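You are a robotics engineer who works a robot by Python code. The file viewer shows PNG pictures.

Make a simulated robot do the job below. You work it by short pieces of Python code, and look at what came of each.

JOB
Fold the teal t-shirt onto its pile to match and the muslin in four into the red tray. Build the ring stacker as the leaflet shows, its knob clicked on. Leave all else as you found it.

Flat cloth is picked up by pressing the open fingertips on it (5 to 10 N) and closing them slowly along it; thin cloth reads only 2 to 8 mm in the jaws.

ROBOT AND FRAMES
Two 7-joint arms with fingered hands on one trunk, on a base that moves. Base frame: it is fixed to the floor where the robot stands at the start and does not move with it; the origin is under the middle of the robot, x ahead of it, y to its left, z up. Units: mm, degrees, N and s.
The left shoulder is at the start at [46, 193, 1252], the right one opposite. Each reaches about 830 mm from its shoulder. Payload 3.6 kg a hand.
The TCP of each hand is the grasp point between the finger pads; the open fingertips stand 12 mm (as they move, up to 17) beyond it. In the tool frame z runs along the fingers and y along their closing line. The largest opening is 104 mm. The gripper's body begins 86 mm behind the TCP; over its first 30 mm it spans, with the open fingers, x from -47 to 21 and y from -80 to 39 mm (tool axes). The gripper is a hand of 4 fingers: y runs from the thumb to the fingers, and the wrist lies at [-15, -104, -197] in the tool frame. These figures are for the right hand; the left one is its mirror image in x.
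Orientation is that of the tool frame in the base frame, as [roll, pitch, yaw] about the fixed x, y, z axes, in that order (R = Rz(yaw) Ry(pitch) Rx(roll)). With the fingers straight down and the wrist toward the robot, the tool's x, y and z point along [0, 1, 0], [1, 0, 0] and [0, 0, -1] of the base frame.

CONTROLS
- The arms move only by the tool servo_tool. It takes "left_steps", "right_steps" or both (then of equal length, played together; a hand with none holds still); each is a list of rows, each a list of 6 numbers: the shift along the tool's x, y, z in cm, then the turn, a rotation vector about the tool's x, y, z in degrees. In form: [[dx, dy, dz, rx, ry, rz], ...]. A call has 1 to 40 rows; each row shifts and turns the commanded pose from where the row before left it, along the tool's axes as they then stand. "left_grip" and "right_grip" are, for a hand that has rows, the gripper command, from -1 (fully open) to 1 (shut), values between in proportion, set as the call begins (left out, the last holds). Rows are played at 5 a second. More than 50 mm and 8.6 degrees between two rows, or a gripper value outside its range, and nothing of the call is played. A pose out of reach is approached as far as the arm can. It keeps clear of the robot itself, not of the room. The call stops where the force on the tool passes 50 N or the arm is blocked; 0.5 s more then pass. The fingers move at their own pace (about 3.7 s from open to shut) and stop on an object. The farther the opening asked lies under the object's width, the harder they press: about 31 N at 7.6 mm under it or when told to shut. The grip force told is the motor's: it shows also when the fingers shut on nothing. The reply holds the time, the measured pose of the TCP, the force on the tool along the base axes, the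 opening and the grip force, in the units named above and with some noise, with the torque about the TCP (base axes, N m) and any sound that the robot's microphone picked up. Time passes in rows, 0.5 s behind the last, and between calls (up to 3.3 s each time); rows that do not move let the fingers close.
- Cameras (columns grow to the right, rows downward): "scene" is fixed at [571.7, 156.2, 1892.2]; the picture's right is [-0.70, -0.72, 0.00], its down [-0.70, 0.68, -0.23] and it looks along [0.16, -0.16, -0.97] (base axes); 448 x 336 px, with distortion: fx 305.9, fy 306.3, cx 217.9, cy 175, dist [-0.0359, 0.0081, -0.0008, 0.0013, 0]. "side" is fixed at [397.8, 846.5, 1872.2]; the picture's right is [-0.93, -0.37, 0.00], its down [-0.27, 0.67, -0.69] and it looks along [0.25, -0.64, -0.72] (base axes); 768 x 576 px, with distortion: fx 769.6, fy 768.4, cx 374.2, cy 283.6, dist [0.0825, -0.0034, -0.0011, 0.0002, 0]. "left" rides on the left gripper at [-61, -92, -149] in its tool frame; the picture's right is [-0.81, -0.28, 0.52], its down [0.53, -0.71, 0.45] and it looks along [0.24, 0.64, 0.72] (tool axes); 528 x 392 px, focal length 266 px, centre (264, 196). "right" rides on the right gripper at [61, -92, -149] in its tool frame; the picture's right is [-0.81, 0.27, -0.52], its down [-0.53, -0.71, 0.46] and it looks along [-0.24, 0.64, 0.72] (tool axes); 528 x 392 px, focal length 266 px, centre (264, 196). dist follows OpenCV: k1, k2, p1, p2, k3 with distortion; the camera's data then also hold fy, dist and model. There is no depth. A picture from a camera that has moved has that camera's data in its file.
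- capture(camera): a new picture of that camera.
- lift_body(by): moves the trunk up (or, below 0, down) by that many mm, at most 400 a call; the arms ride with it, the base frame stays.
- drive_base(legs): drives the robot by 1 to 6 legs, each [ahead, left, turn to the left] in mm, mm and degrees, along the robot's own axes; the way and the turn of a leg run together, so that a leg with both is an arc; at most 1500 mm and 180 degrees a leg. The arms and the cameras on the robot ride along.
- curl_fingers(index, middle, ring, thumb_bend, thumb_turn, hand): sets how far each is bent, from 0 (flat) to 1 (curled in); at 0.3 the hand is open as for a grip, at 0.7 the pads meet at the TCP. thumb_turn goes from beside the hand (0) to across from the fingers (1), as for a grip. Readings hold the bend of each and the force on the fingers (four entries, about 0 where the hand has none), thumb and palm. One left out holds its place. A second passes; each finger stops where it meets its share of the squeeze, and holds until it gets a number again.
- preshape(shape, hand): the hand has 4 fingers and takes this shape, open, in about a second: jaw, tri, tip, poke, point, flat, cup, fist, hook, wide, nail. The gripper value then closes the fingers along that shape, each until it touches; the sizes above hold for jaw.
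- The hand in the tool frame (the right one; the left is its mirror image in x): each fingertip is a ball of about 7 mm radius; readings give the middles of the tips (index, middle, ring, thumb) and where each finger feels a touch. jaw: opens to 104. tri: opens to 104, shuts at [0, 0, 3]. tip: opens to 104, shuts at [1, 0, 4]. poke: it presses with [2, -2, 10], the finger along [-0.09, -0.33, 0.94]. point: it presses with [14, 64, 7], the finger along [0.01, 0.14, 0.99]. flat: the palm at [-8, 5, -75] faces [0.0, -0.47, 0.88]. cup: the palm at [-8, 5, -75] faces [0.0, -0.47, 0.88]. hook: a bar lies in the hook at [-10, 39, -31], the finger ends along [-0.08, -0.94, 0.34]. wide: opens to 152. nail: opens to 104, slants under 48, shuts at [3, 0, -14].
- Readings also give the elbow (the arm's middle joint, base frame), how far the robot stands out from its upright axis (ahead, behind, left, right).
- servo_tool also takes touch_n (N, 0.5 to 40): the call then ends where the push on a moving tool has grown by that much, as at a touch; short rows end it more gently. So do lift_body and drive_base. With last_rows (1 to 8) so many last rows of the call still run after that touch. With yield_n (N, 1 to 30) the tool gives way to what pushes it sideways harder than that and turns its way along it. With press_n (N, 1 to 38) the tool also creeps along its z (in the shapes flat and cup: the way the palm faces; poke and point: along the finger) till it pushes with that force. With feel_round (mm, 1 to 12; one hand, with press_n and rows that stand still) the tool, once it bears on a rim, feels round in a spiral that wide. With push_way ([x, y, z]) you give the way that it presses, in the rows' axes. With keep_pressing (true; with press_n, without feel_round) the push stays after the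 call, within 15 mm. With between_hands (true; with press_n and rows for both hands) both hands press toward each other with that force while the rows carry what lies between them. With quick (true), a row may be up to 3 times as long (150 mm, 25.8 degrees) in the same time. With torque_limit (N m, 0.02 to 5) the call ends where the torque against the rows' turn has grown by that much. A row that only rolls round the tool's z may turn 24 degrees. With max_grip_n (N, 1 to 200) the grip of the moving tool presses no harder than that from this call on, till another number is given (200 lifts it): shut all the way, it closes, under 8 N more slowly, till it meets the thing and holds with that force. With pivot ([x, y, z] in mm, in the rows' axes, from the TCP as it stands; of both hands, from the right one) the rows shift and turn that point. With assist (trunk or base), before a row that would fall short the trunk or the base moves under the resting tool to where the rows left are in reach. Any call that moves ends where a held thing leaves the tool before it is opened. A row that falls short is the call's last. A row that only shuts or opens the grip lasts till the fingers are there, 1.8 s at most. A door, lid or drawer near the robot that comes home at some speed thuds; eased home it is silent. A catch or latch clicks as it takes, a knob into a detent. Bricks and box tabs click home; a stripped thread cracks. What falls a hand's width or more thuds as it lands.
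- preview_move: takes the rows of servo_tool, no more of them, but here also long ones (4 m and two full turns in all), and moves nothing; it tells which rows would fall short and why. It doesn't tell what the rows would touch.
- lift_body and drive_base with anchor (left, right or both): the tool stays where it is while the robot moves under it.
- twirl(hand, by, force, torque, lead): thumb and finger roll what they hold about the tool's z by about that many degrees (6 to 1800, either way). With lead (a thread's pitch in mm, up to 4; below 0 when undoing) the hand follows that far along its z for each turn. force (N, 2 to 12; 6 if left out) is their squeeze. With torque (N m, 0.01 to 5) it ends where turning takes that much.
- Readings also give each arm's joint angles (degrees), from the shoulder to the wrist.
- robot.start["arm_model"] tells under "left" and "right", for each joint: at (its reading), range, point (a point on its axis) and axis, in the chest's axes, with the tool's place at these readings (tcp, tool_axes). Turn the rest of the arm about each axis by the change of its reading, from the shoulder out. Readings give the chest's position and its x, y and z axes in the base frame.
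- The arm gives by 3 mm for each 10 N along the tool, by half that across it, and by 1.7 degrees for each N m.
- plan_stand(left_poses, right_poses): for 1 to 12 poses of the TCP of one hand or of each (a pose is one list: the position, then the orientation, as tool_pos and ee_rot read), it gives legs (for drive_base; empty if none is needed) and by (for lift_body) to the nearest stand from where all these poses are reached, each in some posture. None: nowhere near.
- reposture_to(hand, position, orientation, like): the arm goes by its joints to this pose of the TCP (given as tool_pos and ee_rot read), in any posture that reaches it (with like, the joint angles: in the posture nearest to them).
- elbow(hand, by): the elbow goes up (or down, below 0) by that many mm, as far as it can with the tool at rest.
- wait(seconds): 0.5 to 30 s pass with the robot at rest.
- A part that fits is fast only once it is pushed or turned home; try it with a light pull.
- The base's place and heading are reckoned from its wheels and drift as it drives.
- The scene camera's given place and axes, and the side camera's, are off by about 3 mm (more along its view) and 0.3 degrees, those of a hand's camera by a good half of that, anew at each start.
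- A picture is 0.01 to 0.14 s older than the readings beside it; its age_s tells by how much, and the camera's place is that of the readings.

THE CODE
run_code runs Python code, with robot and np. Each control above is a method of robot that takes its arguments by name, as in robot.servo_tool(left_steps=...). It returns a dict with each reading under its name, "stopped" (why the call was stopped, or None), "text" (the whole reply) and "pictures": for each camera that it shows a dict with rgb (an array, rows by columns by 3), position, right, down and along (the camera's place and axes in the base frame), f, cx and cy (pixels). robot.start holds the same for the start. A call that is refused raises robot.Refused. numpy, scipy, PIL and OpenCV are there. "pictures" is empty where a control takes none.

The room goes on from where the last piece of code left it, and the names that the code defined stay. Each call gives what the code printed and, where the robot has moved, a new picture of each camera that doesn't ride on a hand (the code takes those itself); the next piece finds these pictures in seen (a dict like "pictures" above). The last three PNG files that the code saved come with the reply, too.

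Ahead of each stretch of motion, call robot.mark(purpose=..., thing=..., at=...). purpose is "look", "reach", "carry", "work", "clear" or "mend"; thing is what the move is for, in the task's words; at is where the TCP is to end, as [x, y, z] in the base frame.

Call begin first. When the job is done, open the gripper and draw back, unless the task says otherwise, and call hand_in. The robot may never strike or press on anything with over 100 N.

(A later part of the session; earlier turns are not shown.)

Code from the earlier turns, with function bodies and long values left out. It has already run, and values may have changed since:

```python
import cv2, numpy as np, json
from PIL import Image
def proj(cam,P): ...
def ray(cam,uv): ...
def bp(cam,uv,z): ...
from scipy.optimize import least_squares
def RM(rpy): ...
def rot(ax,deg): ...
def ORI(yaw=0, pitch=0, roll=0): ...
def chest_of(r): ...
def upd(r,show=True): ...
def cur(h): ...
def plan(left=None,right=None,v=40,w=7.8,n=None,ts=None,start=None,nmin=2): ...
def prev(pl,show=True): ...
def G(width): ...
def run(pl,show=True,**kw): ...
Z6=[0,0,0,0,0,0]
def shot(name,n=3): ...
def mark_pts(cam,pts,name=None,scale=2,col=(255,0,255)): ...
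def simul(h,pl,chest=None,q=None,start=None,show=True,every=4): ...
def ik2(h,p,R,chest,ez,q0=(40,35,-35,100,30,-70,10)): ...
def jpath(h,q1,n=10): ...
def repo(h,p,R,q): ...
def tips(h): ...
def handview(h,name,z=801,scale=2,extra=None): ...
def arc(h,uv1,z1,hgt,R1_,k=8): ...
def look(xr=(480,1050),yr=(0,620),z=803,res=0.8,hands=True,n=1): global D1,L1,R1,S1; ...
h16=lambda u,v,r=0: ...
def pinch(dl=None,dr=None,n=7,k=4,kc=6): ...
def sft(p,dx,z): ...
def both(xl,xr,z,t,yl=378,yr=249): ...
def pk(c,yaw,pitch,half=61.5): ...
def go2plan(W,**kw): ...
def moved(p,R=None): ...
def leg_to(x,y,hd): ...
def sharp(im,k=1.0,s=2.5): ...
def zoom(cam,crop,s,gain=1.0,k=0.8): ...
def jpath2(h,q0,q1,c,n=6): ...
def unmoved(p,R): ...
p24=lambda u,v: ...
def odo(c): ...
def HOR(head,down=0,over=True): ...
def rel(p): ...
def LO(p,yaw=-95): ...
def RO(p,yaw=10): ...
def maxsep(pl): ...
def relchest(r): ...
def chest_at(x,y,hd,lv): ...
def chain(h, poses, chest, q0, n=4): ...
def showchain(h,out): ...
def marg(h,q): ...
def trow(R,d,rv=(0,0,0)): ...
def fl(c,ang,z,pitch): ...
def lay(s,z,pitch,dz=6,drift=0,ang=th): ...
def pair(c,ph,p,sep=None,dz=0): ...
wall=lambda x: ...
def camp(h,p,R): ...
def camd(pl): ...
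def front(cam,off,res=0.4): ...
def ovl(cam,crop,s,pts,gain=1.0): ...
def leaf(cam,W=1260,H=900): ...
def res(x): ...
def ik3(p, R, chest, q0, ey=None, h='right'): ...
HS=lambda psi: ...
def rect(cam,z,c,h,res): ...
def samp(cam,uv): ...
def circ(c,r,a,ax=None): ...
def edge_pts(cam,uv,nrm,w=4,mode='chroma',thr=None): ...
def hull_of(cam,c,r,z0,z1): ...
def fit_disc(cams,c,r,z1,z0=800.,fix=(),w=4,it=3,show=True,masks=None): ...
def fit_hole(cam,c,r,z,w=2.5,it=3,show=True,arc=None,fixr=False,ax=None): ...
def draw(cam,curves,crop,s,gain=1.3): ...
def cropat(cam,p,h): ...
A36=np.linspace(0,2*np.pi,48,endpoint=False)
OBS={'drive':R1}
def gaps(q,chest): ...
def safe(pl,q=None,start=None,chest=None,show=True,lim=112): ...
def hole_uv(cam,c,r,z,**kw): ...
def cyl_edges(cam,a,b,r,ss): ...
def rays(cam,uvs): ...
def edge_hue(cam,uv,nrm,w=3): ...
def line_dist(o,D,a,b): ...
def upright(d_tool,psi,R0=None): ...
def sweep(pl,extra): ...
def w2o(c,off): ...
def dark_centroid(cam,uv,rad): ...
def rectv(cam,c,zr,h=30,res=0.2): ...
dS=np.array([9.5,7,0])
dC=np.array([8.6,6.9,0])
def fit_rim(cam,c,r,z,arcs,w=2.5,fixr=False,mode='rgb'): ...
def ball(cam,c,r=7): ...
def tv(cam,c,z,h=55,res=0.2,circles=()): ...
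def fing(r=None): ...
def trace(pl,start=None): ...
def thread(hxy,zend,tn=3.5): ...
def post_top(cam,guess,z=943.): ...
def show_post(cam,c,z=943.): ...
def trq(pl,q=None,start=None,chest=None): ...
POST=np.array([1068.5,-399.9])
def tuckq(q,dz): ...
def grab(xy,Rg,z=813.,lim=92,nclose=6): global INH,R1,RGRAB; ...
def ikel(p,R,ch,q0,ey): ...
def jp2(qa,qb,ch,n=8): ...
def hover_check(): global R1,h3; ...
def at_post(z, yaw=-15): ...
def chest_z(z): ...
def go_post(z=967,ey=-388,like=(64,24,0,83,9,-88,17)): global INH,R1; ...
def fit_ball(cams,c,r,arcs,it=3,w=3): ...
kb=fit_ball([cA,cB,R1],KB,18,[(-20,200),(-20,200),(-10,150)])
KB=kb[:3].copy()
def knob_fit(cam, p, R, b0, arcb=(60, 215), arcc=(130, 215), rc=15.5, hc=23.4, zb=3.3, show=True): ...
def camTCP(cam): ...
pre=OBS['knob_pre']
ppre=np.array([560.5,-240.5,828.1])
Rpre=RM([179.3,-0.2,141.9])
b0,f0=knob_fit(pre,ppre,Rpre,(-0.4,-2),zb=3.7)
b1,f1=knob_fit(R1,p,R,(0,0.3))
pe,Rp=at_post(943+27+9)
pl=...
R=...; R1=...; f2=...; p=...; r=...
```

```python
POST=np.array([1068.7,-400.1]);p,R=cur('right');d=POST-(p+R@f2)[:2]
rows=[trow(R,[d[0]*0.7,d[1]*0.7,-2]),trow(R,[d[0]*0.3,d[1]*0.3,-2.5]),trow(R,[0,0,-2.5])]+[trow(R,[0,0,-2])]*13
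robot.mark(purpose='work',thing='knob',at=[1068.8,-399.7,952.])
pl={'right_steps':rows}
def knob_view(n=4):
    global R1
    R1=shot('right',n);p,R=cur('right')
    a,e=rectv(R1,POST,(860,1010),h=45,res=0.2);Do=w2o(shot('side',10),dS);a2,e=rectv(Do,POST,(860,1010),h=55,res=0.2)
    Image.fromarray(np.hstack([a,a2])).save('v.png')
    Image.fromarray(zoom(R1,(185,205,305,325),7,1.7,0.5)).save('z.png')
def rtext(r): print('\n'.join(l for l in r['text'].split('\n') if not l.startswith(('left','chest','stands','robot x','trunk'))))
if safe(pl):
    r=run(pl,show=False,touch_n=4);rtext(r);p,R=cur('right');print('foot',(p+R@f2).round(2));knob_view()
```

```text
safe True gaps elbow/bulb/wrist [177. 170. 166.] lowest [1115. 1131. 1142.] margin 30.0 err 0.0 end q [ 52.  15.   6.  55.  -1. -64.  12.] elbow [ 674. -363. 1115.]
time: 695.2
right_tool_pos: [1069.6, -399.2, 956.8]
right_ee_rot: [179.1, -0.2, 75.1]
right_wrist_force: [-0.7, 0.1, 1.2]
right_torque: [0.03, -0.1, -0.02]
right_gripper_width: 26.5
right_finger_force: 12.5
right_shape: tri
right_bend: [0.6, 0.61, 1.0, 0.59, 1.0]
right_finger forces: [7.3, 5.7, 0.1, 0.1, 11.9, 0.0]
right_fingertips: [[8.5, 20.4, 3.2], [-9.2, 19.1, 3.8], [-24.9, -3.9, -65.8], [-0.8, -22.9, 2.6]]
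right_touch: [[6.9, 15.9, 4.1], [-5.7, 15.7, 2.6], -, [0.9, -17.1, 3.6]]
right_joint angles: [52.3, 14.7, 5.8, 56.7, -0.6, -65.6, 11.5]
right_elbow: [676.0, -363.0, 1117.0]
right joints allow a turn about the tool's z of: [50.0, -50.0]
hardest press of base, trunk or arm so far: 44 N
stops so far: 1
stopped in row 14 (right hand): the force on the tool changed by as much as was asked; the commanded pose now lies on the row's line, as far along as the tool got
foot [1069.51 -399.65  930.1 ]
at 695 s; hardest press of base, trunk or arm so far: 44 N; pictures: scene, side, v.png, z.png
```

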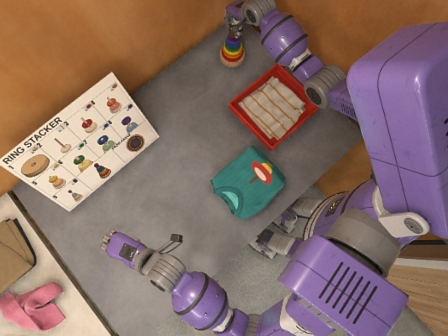

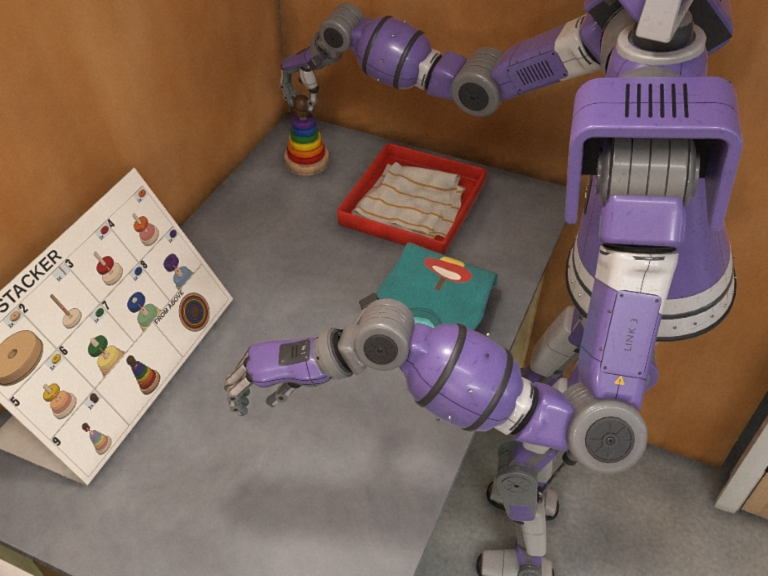

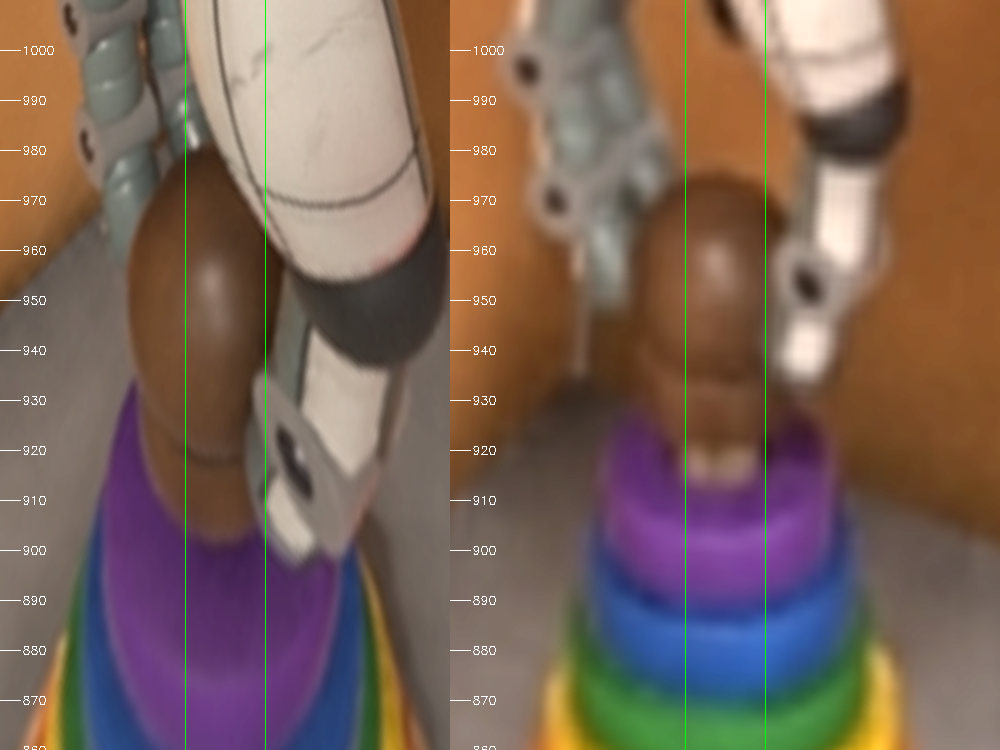

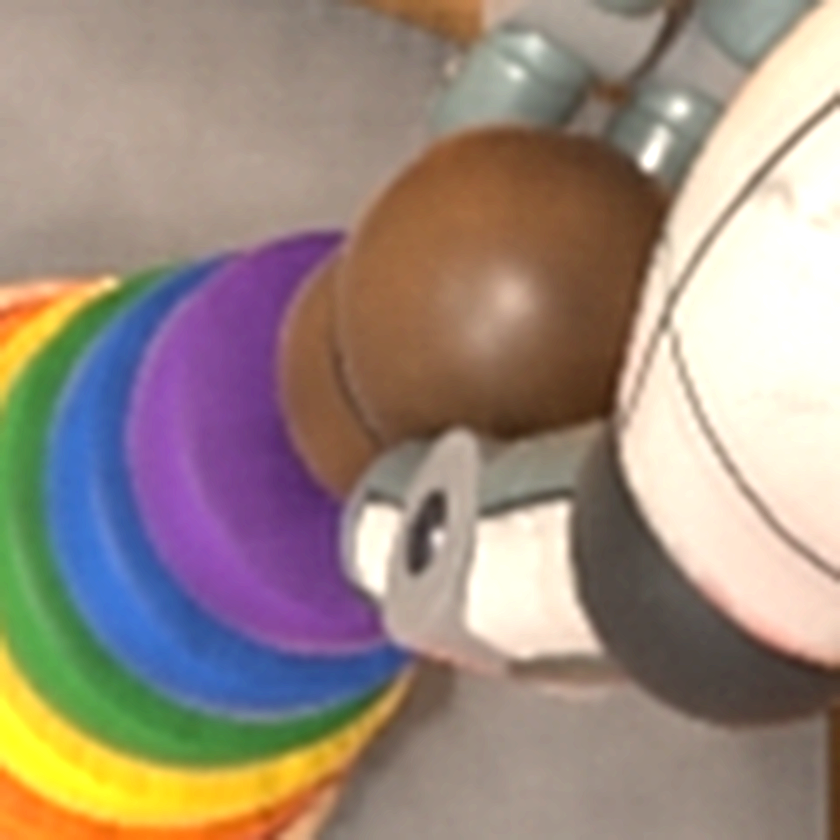

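```python
p,R=cur('right');pw=[float(v) for v in R.T@np.array([0,0,-1.])]
r=robot.servo_tool(right_steps=[Z6]*12,right_grip=1.0,max_grip_n=30,press_n=22,push_way=pw);upd(r,False)
rtext(r);p,R=cur('right');print('foot',(p+R@f2).round(2));knob_view()
```

```text
time: 698.0
right_tool_pos: [1072.3, -400.5, 945.5]
right_ee_rot: [178.3, -0.2, 75.1]
right_wrist_force: [-0.8, -0.8, 21.4]
right_mean force: [-0.8, -0.47, 15.95]
right_torque: [-0.08, -0.06, -0.01]
right_gripper_width: 18.7
right_finger_force: 29.8
right_shape: tri
right_bend: [0.6, 0.63, 1.0, 0.62, 1.0]
right_finger forces: [24.7, 22.1, 0.0, 0.0, 33.8, 0.1]
right_fingertips: [[12.1, 17.4, 4.0], [-12.9, 16.5, 4.2], [-24.9, -3.9, -65.8], [-3.8, -16.3, 0.9]]
right_touch: [[9.8, 16.2, 3.3], [-9.1, 15.2, 6.9], -, [-3.1, -12.2, 1.7]]
right_joint angles: [52.5, 14.6, 5.6, 53.5, -0.9, -61.9, 11.8]
right_elbow: [676.0, -363.0, 1118.0]
right joints allow a turn about the tool's z of: [40.0, -40.0]
heard: snap
hardest press of base, trunk or arm so far: 44 N
stops so far: 1
foot [1072.57 -401.05  918.81]
at 698 s; hardest press of base, trunk or arm so far: 44 N; pictures: scene, side, v.png, z.png
```

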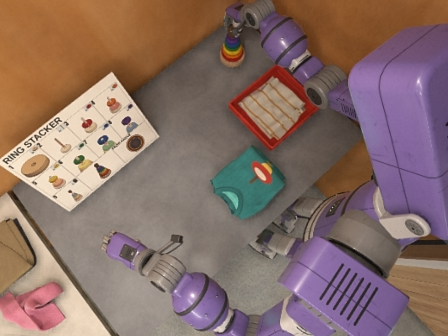

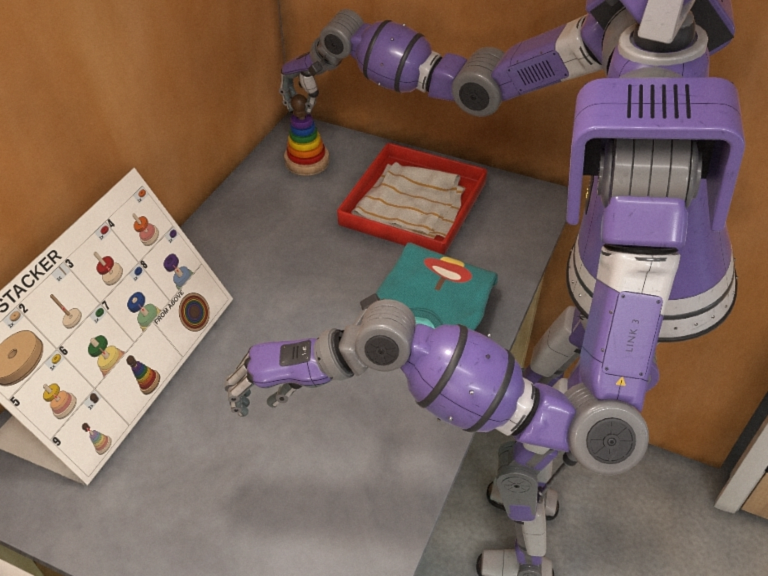

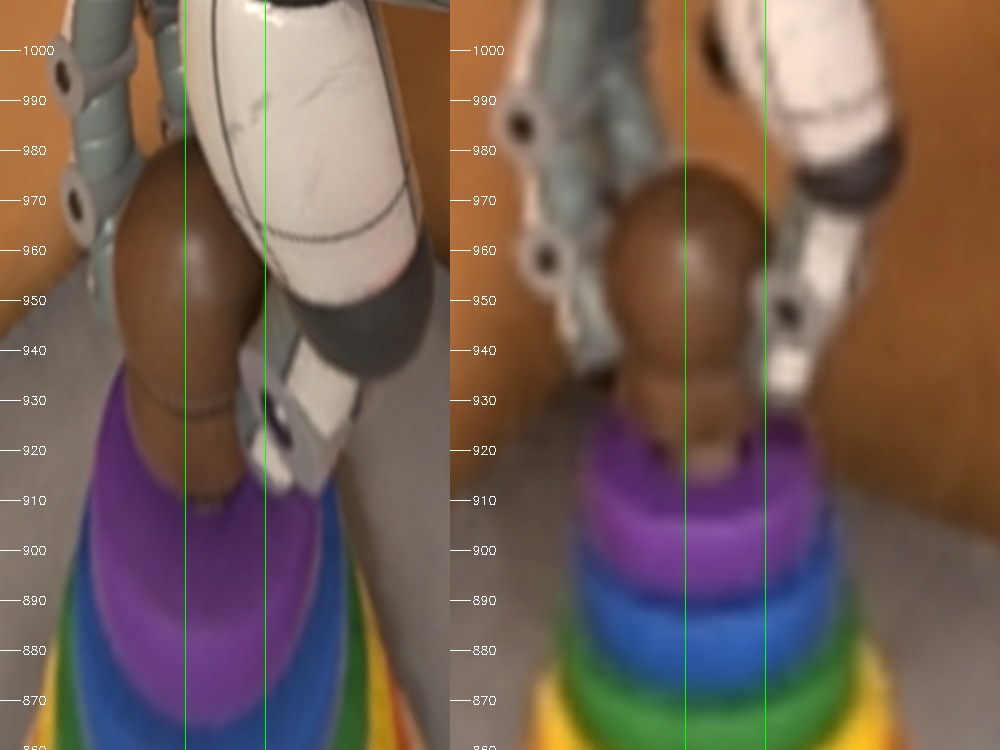

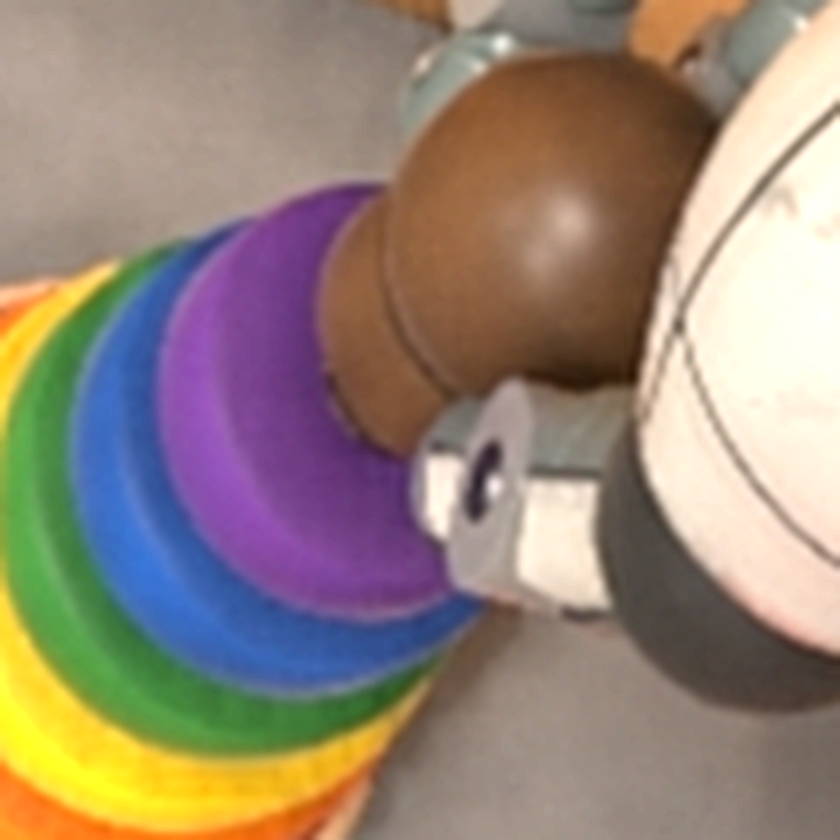

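```python
p,R=cur('right');pw=[float(v) for v in R.T@np.array([0,0,-1.])]
rows=[Z6]*3+[trow(R,[-1.1,0.1,0])]*3+[Z6]*5
r=robot.servo_tool(right_steps=rows,right_grip=1.0,max_grip_n=14,press_n=1.5,push_way=pw);upd(r,False)
rtext(r);knob_view()
```

```text
time: 700.4
right_tool_pos: [1066.9, -400.0, 947.2]
right_ee_rot: [179.0, -0.2, 75.1]
right_wrist_force: [1.3, -0.9, 0.8]
right_mean force: [1.24, -0.63, 1.92]
right_torque: [-0.01, -0.33, -0.03]
right_gripper_width: 19.6
right_finger_force: 13.3
right_shape: tri
right_bend: [0.6, 0.63, 1.0, 0.62, 1.0]
right_finger forces: [11.7, 11.8, 0.1, 0.0, 15.6, 0.0]
right_fingertips: [[11.5, 19.0, 5.1], [-9.8, 17.2, 4.5], [-24.9, -3.9, -65.8], [-2.3, -19.0, 2.2]]
right_touch: [[8.4, 15.9, 5.3], [-7.1, 13.9, 5.5], -, [-1.3, -15.5, -0.8]]
right_joint angles: [51.1, 14.6, 5.9, 56.7, -0.7, -64.4, 11.7]
right_elbow: [672.0, -363.0, 1112.0]
right joints allow a turn about the tool's z of: [50.0, -50.0]
hardest press of base, trunk or arm so far: 44 N
stops so far: 1
at 701 s; hardest press of base, trunk or arm so far: 44 N; pictures: scene, side, v.png, z.png
```

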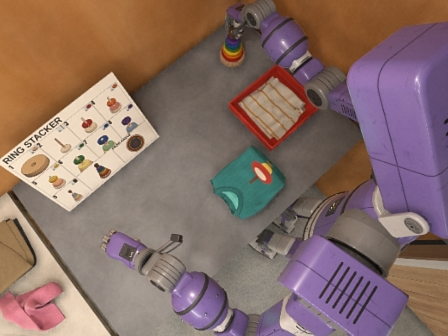

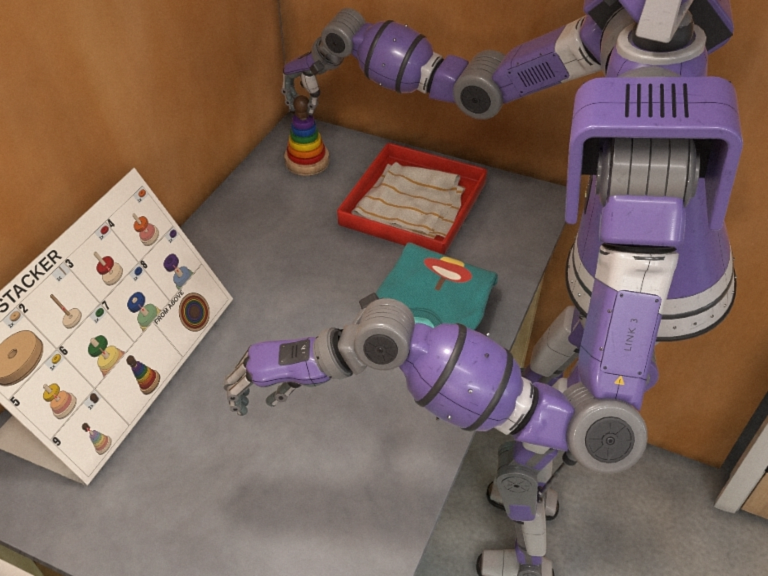

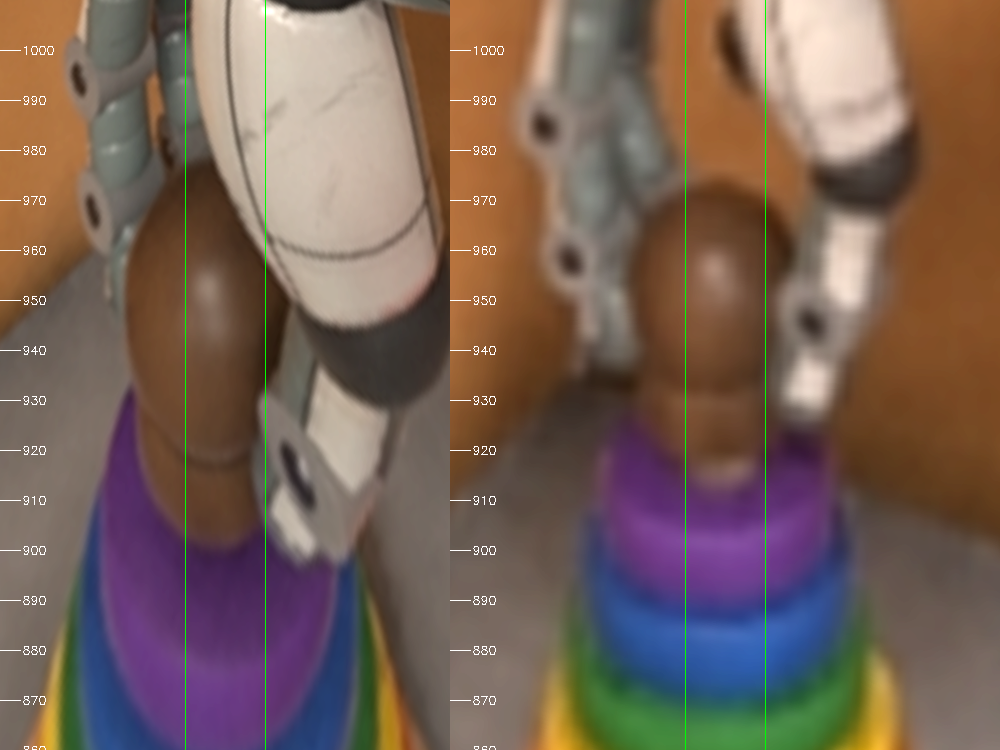

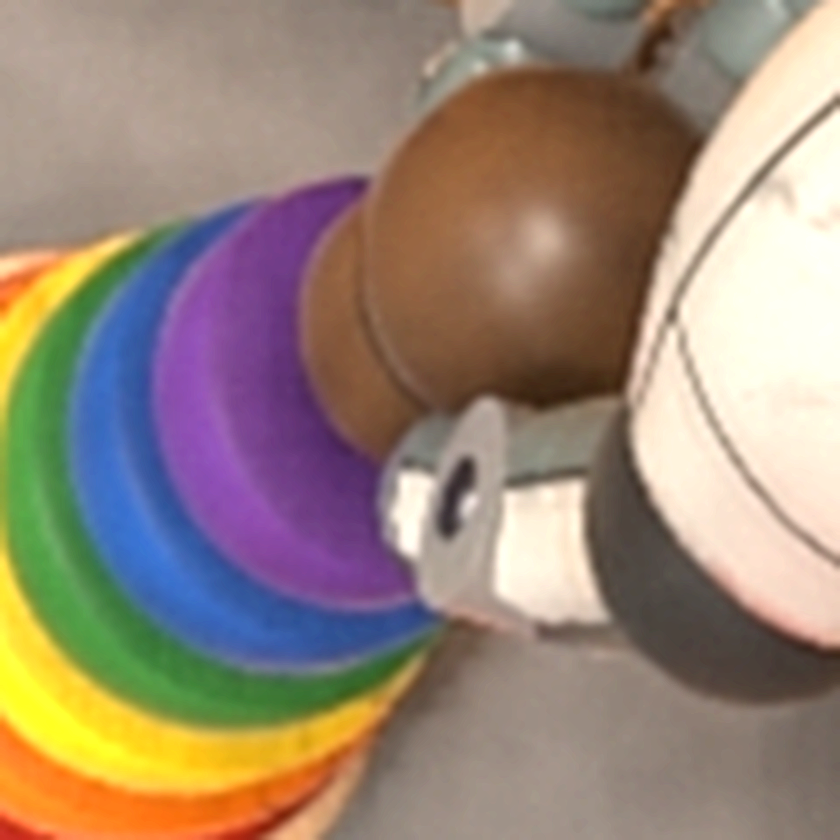

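```python
p,R=cur('right');pre_pull=(R1,shot('side',12))
rows=[trow(R,[0.3,0,1.5])]*4+[Z6]*4
r=robot.servo_tool(right_steps=rows,touch_n=4.5);upd(r,False)
rtext(r);knob_view();pull=(R1,shot('side',12))
Image.fromarray(np.hstack([zoom(c[1],(275,85,340,180),11,1.5,0.6) for c in (pre_pull,pull)])).save('t1.png')
```

```text
time: 702.3
right_tool_pos: [1067.7, -399.5, 951.9]
right_ee_rot: [179.3, -0.1, 75.1]
right_wrist_force: [0.0, -0.4, -0.9]
right_mean force: [0.07, -0.37, -1.12]
right_torque: [-0.01, -0.15, -0.01]
right_gripper_width: 20.0
right_finger_force: 13.9
right_shape: tri
right_bend: [0.6, 0.62, 1.0, 0.62, 1.0]
right_finger forces: [9.6, 9.2, 0.1, 0.0, 15.5, 0.0]
right_fingertips: [[11.6, 18.5, 4.4], [-9.8, 17.2, 4.5], [-24.9, -3.9, -65.8], [-2.9, -18.2, 2.0]]
right_touch: [[8.7, 16.4, 3.7], [-7.8, 14.2, 4.9], -, [-2.2, -14.2, 1.5]]
right_joint angles: [51.7, 14.6, 5.8, 56.7, -0.7, -65.3, 11.6]
right_elbow: [674.0, -363.0, 1115.0]
right joints allow a turn about the tool's z of: [50.0, -50.0]
hardest press of base, trunk or arm so far: 44 N
stops so far: 1
at 702 s; hardest press of base, trunk or arm so far: 44 N; pictures: scene, side, v.png, z.png, t1.png
```

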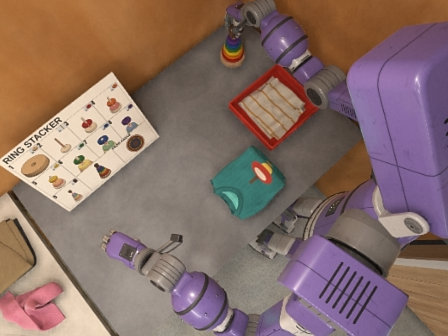

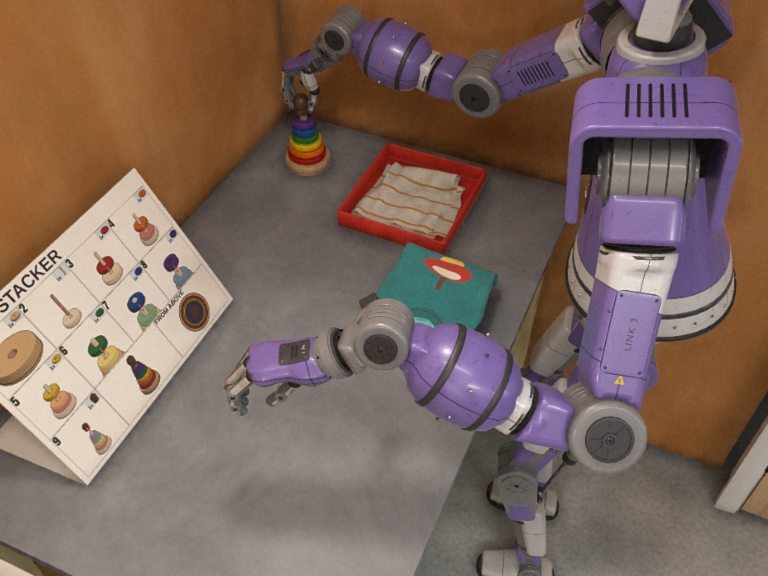

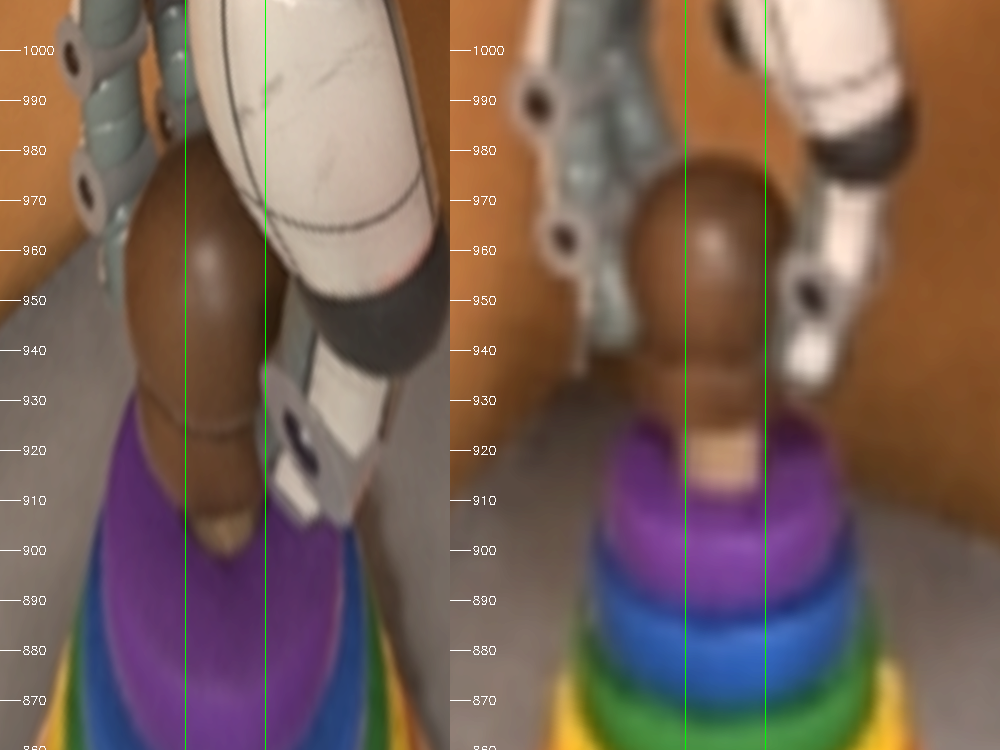

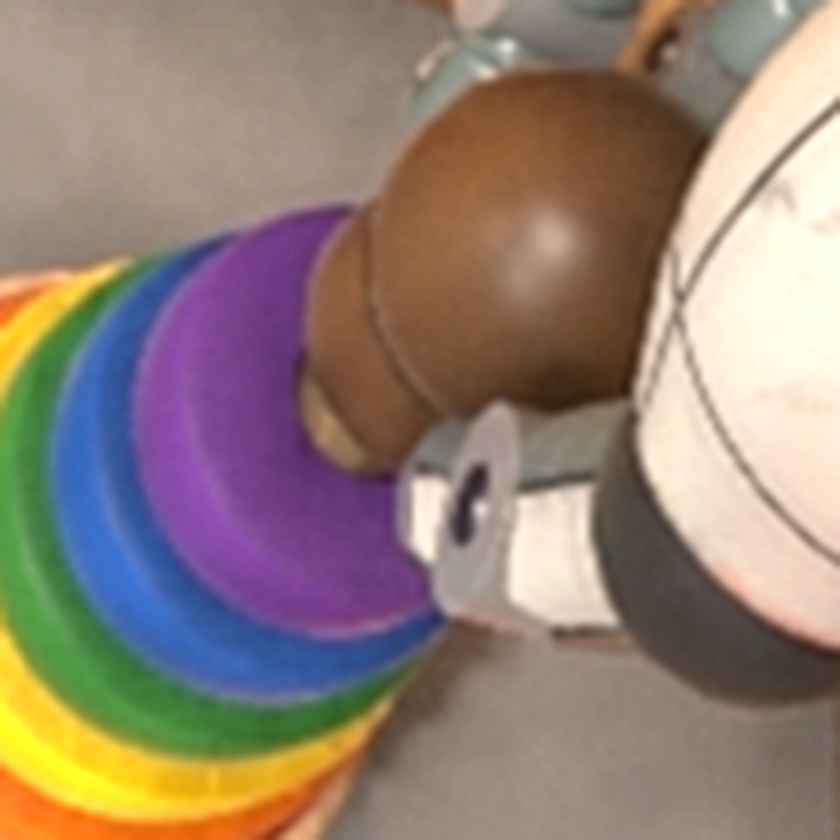

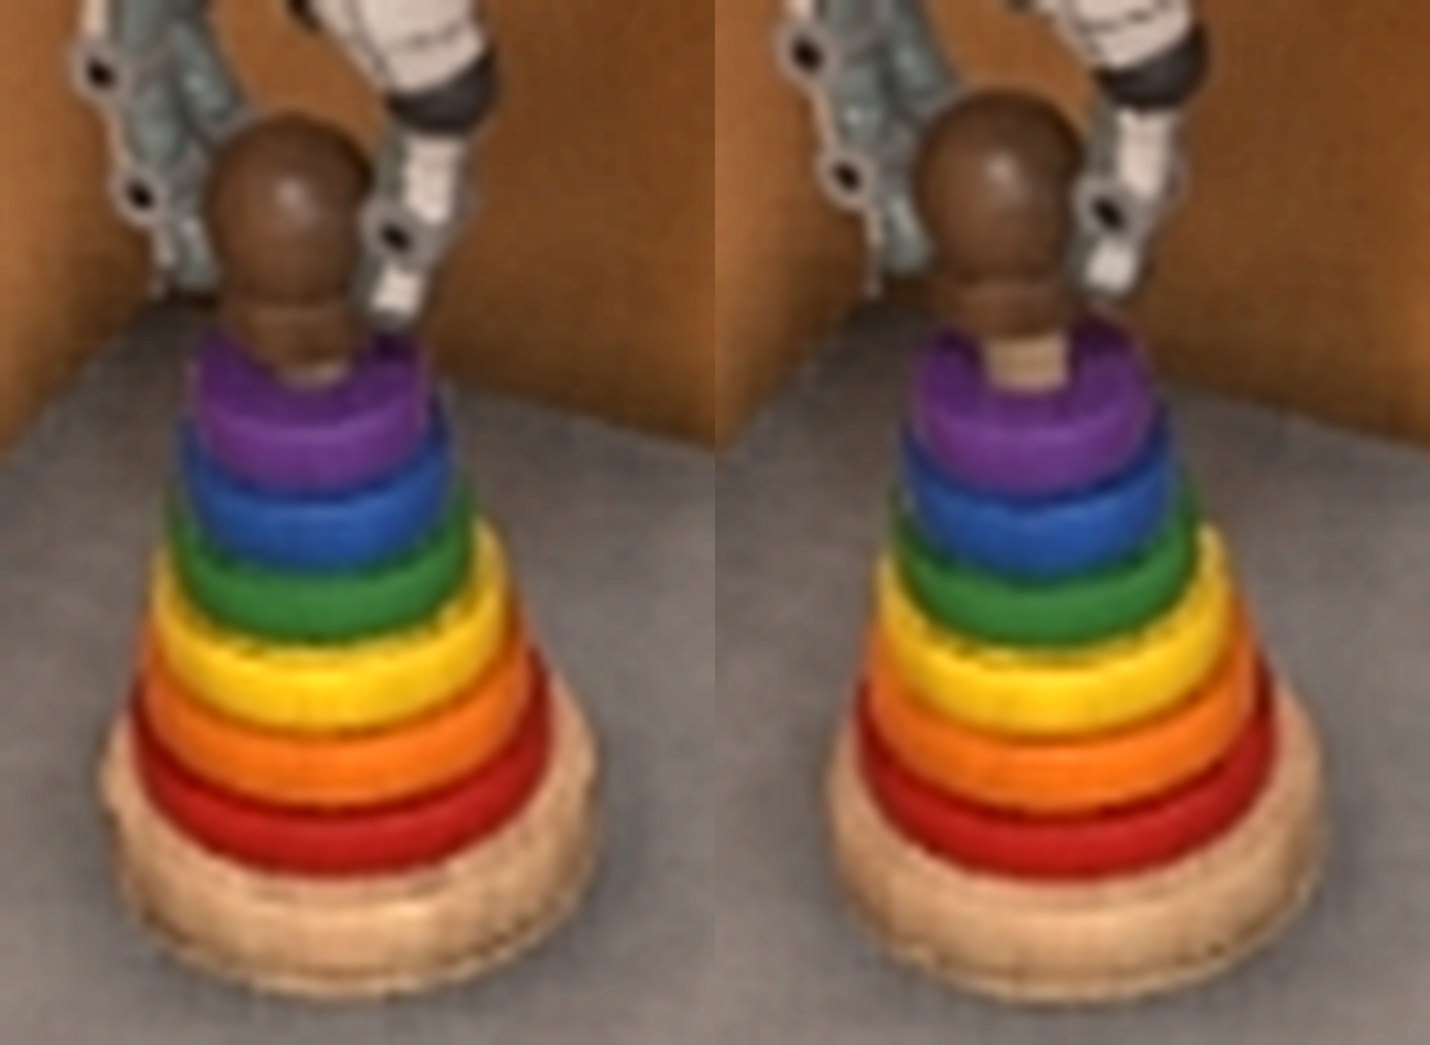

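```python
p,R=cur('right')
def stack_fit(cam,show=True):
    out={}
    for nm,rr,z in (('base',50,822.5),('red',42.7,836),('org',39,852.5),('yel',35,868.5),('grn',30.7,884.5),('blue',26.7,900.5),('pur',22.3,916.5)):
        pass
    return out
for c,nm in ((OBS['knob_post'],'before'),(pre_pull[0],'pre pull'),(R1,'now')):
    b=fit_rim(c,(1068.5,-399.8),50,822.5,[(70,175)],fixr=True);print(nm,'base',b.round(2))
ims=[]
for c in (OBS['knob_post'],R1):
    ims.append(tv(c,(1069,-400),822.5,h=62,res=0.16,circles=[(1069.6,-399.7,50)]))
Image.fromarray(np.hstack(ims)).save('t1.png')
bb,ff=knob_fit(R1,p,R,(0,2),zb=-5.5,arcb=(60,215),arcc=(140,215));print((p+R@bb).round(2),(p+R@ff).round(2))
Image.fromarray(draw(R1,[ball(R1,p+R@bb,kb[3]),circ(p+R@ff,15.5,A36)],(185,200,305,320),7,1.6)).save('z.png')
```

```text
before base [1069.21 -399.97   50.  ]
pre pull base [1069.04 -400.07   50.  ]
now base [1066.42 -399.45   50.  ]
ball [ 1.4   2.32 -5.5 ] foot [ 1.67  1.41 17.89] foot-vertical [ 0.31 -0.63 -0.01] res 0.2 0.11
[1070.23 -398.74  957.43] [1069.71 -398.27  934.03]
at 702 s; hardest press of base, trunk or arm so far: 44 N; pictures: t1.png, z.png
```

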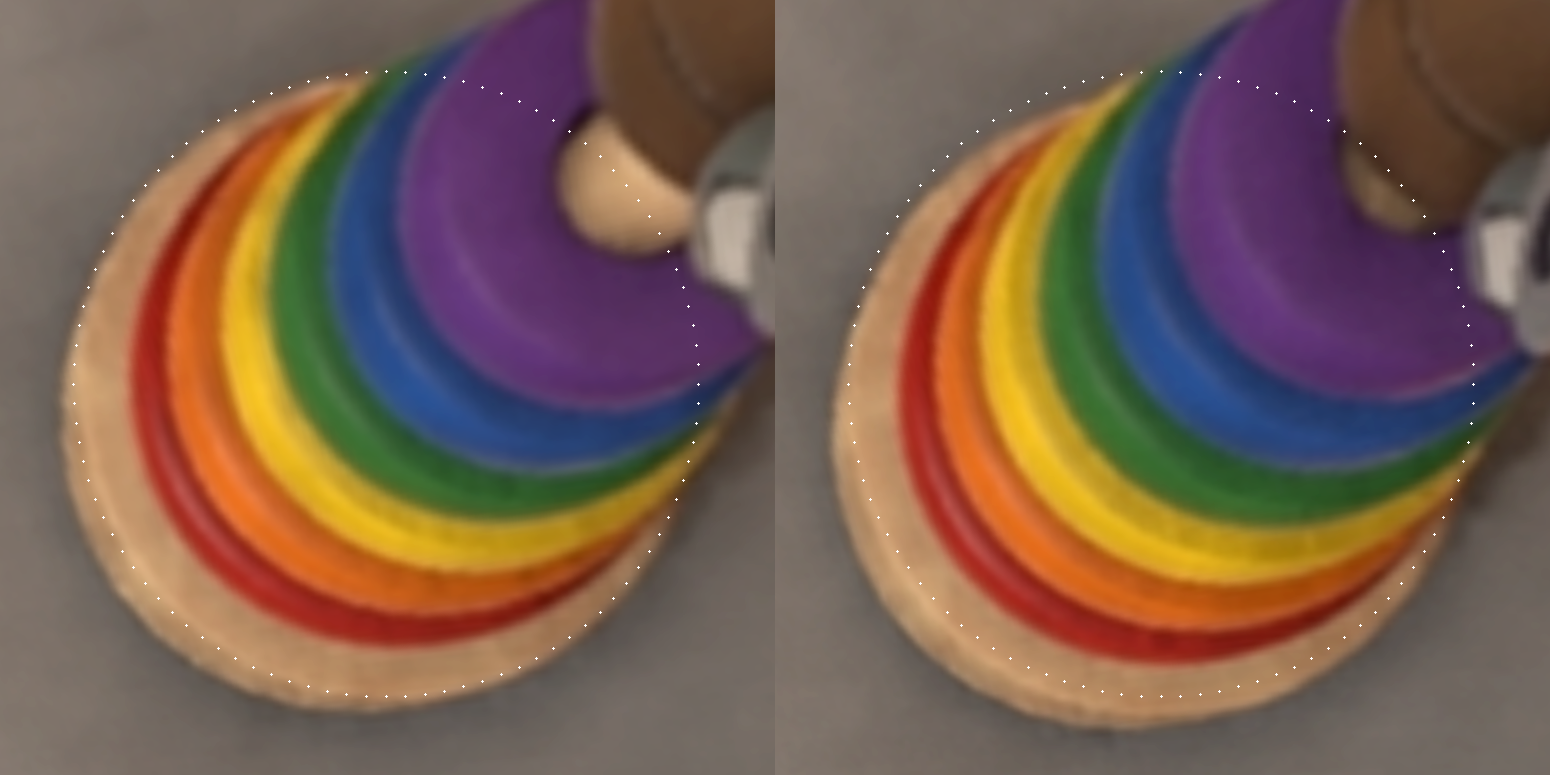

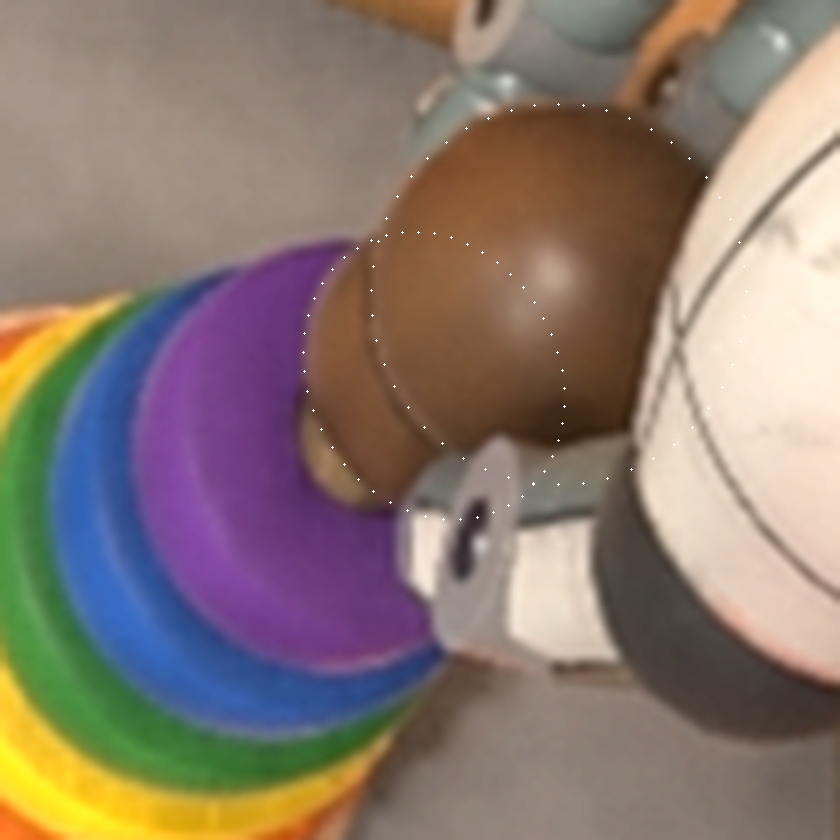

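```python
p,R=cur('right');c=np.array([1065.9,-399.6,812.])
Q=rot([0,1,0],-1.7)@rot([1,0,0],0.25);p1=c+Q@(p-c)+[0,0,-3];R1n=Q@R
pl=plan(right=[(p1,R1n)],n=3)
rows=pl['right_steps']+[trow(R1n,[0,0,-1.0])]*6
pl={'right_steps':rows}
if safe(pl):
    r=run(pl,show=False,touch_n=3.0);rtext(r);knob_view()
    p,R=cur('right');b=fit_rim(R1,(1066.5,-399.5),50,822.5,[(70,175)],fixr=True);print('base',b.round(2))
    bb,ff=knob_fit(R1,p,R,(1,2),zb=-5.5,arcb=(60,215),arcc=(140,215));print((p+R@bb).round(2),(p+R@ff).round(2))
```

```text
safe True gaps elbow/bulb/wrist [176. 169. 164.] lowest [1103. 1123. 1135.] margin 33.0 err 0.0 end q [ 49.  14.   6.  59.  -0. -63.  12.] elbow [ 664. -364. 1103.]
time: 704.5
right_tool_pos: [1064.1, -400.4, 947.2]
right_ee_rot: [177.8, -1.1, 75.1]
right_wrist_force: [-0.1, -0.6, 0.5]
right_torque: [0.0, -0.13, 0.02]
right_gripper_width: 19.6
right_finger_force: 14.4
right_shape: tri
right_bend: [0.59, 0.62, 1.0, 0.62, 1.0]
right_finger forces: [8.3, 8.9, 0.0, 0.0, 15.2, 0.0]
right_fingertips: [[12.1, 18.3, 5.4], [-10.4, 18.1, 4.4], [-24.9, -3.9, -65.8], [-1.6, -17.7, 2.6]]
right_touch: [[8.8, 15.7, 2.4], [-7.4, 14.0, 4.9], -, [-2.2, -13.7, 2.1]]
right_joint angles: [49.2, 14.6, 6.5, 59.5, 0.1, -64.1, 11.7]
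right_elbow: [665.0, -365.0, 1105.1]
right joints allow a turn about the tool's z of: [50.0, -50.0]
hardest press of base, trunk or arm so far: 44 N
stops so far: 1
stopped in row 8 (right hand): the force on the tool changed by as much as was asked; the commanded pose now lies on the row's line, as far along as the tool got
base [1066.63 -399.34   50.  ]
ball [ 2.1   2.84 -5.5 ] foot [ 2.16  1.83 17.88] foot-vertical [ 0.51 -0.11  0.01] res 0.23 0.07
[1067.15 -399.15  952.84] [1067.17 -398.63  929.44]
at 704 s; hardest press of base, trunk or arm so far: 44 N; pictures: scene, side, v.png, z.png
```

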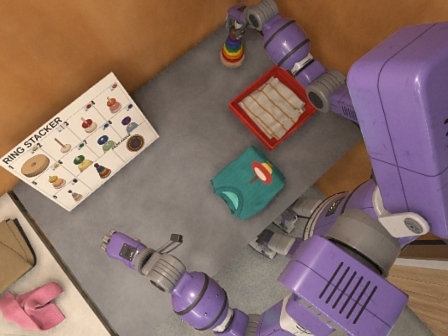

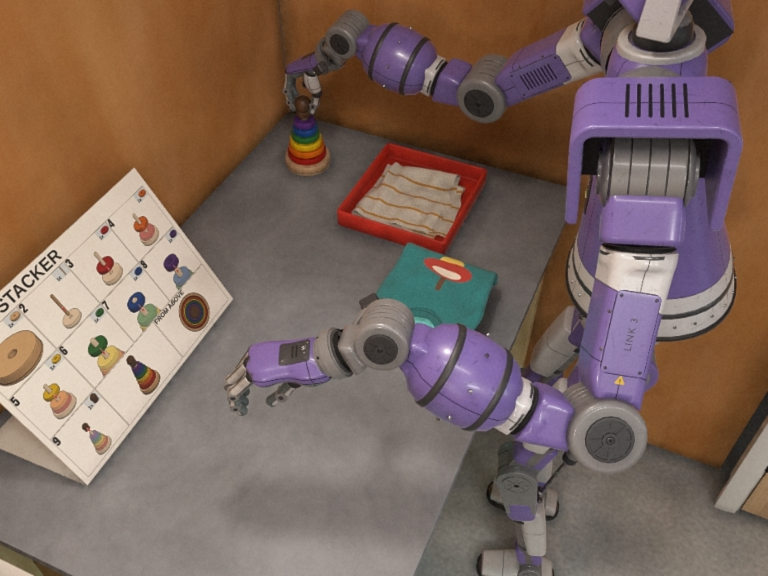

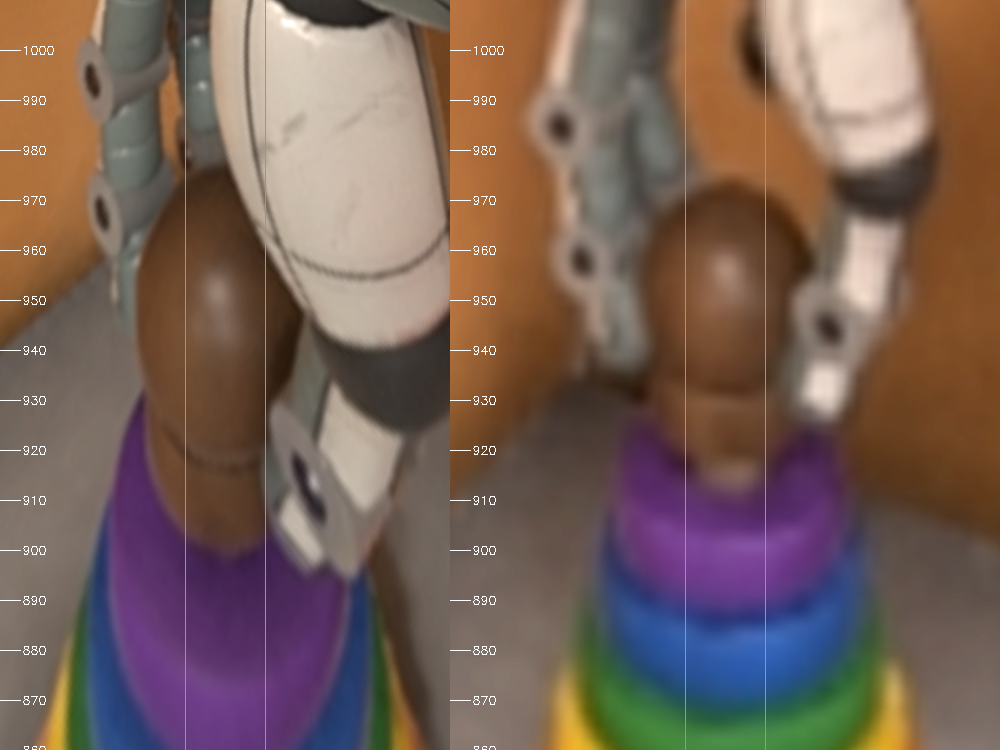

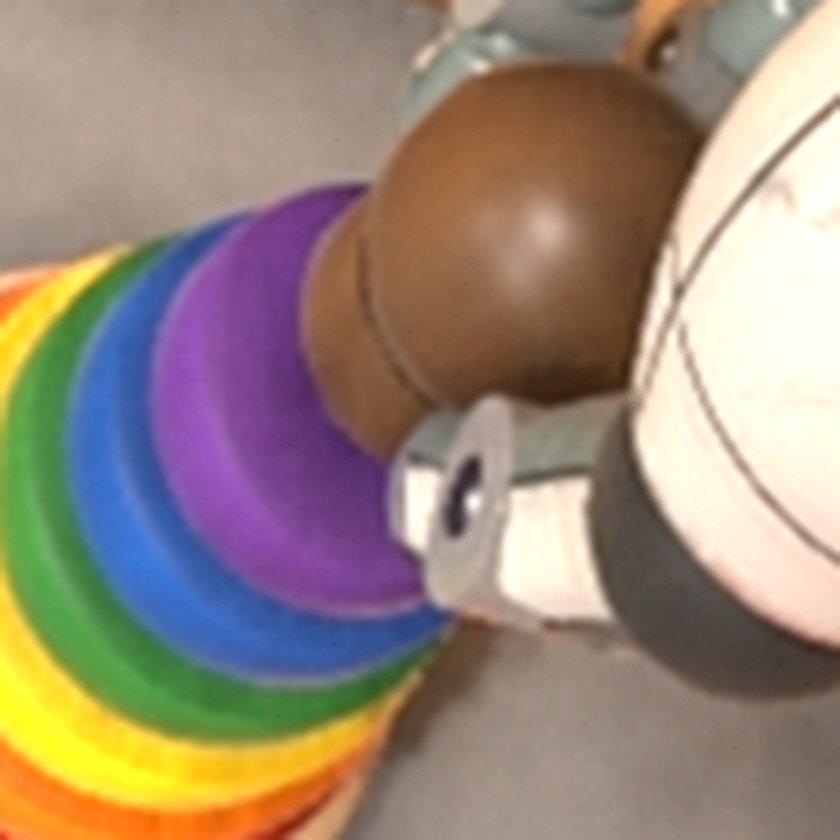

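```python
robot.mark(purpose='clear',thing='knob',at=[900.,-310.,1020.])
r=run({'right_steps':[Z6]*3},right_grip=-1.0);fing()
if r['right_gripper_width']>45:
    p,R=cur('right')
    pl=plan(right=[(p+[0,0,30],R),(p+[-6,2,58],R),(np.array([1010,-378,1020.]),ORI(-15,2,0)),(np.array([900,-335,1020.]),ORI(-18,6,0))],v=36)
    print(trace(pl).round())
    if safe(pl) and prev(pl):
        r=run(pl);fing()
        R1=shot('right',5);OBS['final']=R1
        Image.fromarray(cv2.resize(R1['rgb'],None,fx=2,fy=2,interpolation=cv2.INTER_CUBIC)).save('h.png')
        D1=shot('side',12);S1=shot('scene',8);Do=w2o(D1,dS);So=w2o(S1,dC)
        PF=np.array([1066.2,-399.4])
        Image.fromarray(np.hstack([rectv(c,PF,(770,1000),h=65,res=0.25)[0] for c in (R1,Do,So)])).save('v.png')
```

```text
t 707.4 stopped: None
  l [772.5, 335.3, 1008.7] [158.1, -0.2, 113.5] F [-0.2, -1.4, 0.4] w 24.1 gf 0.0 q [0, 34, 15, 118, 20, -58, 21] elb [339.9, 242.0, 1056.0]
  r [1063.6, -400.0, 946.9] [177.9, -1.1, 75.1] F [-0.4, -0.2, -0.4] w 97.6 gf 0.0 q [49, 15, 7, 60, 0, -64, 12] elb [665.0, -365.0, 1104.0]
  * left_mean force : [-0.18, -1.21, 0.32]
  * right_mean force : [-0.37, -0.33, -0.23]
  * right joints allow a turn about the tool's z of : [50.0, -50.0]
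  * hardest press of base, trunk or arm so far : 44 N
  * stops so far : 1
tips [[9.5, 57.2, 2.5], [-8.4, 59.0, 3.9], [-25.0, -6.6, -55.5], [0.4, -59.7, 1.6]] w 97.6 ff [0.0, 0.1, 0.1, 0.0, 0.0, 0.0] touch [[8.8, 15.7, 2.4], [-7.4, 14.0, 4.9], None, [-2.2, -13.7, 2.1]]
[[1064. -400.  955.]
 [1064. -400.  977.]
 [1055. -397. 1007.]
 [1024. -384. 1019.]
 [ 992. -371. 1020.]
 [ 961. -358. 1020.]
 [ 929. -346. 1020.]
 [ 907. -338. 1020.]
 [ 900. -335. 1020.]]
safe True gaps elbow/bulb/wrist [174. 167. 163.] lowest [1023. 1131. 1147.] margin 20.0 err 0.0 end q [ 24.   8.   4. 118.  -9. -95.  19.] elbow [ 555. -344. 1023.]
rows 9 every row is in reach
t 710.8 stopped: None
  l [772.5, 335.3, 1008.6] [158.1, -0.2, 113.5] F [-0.4, -1.1, 0.5] w 24.1 gf 0.1 q [0, 34, 15, 118, 20, -58, 21] elb [339.9, 242.0, 1056.0]
  r [899.1, -335.1, 1019.9] [173.9, 0.1, 72.2] F [-0.5, 0.0, -0.2] w 97.6 gf 0.1 q [24, 11, 1, 118, -7, -95, 23] elb [555.0, -362.0, 1025.0]
  * right joints allow a turn about the tool's z of : [190.0, -230.0]
  * hardest press of base, trunk or arm so far : 44 N
  * stops so far : 1
tips [[9.5, 57.2, 2.5], [-8.4, 59.0, 3.9], [-25.0, -6.6, -55.5], [0.4, -59.7, 1.6]] w 97.6 ff [0.1, 0.0, 0.0, 0.1, 0.0, 0.0] touch [[8.8, 15.7, 2.4], [-7.4, 14.0, 4.9], None, [-2.2, -13.7, 2.1]]
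at 727 s; hardest press of base, trunk or arm so far: 44 N; pictures: scene, side, h.png, v.png
```

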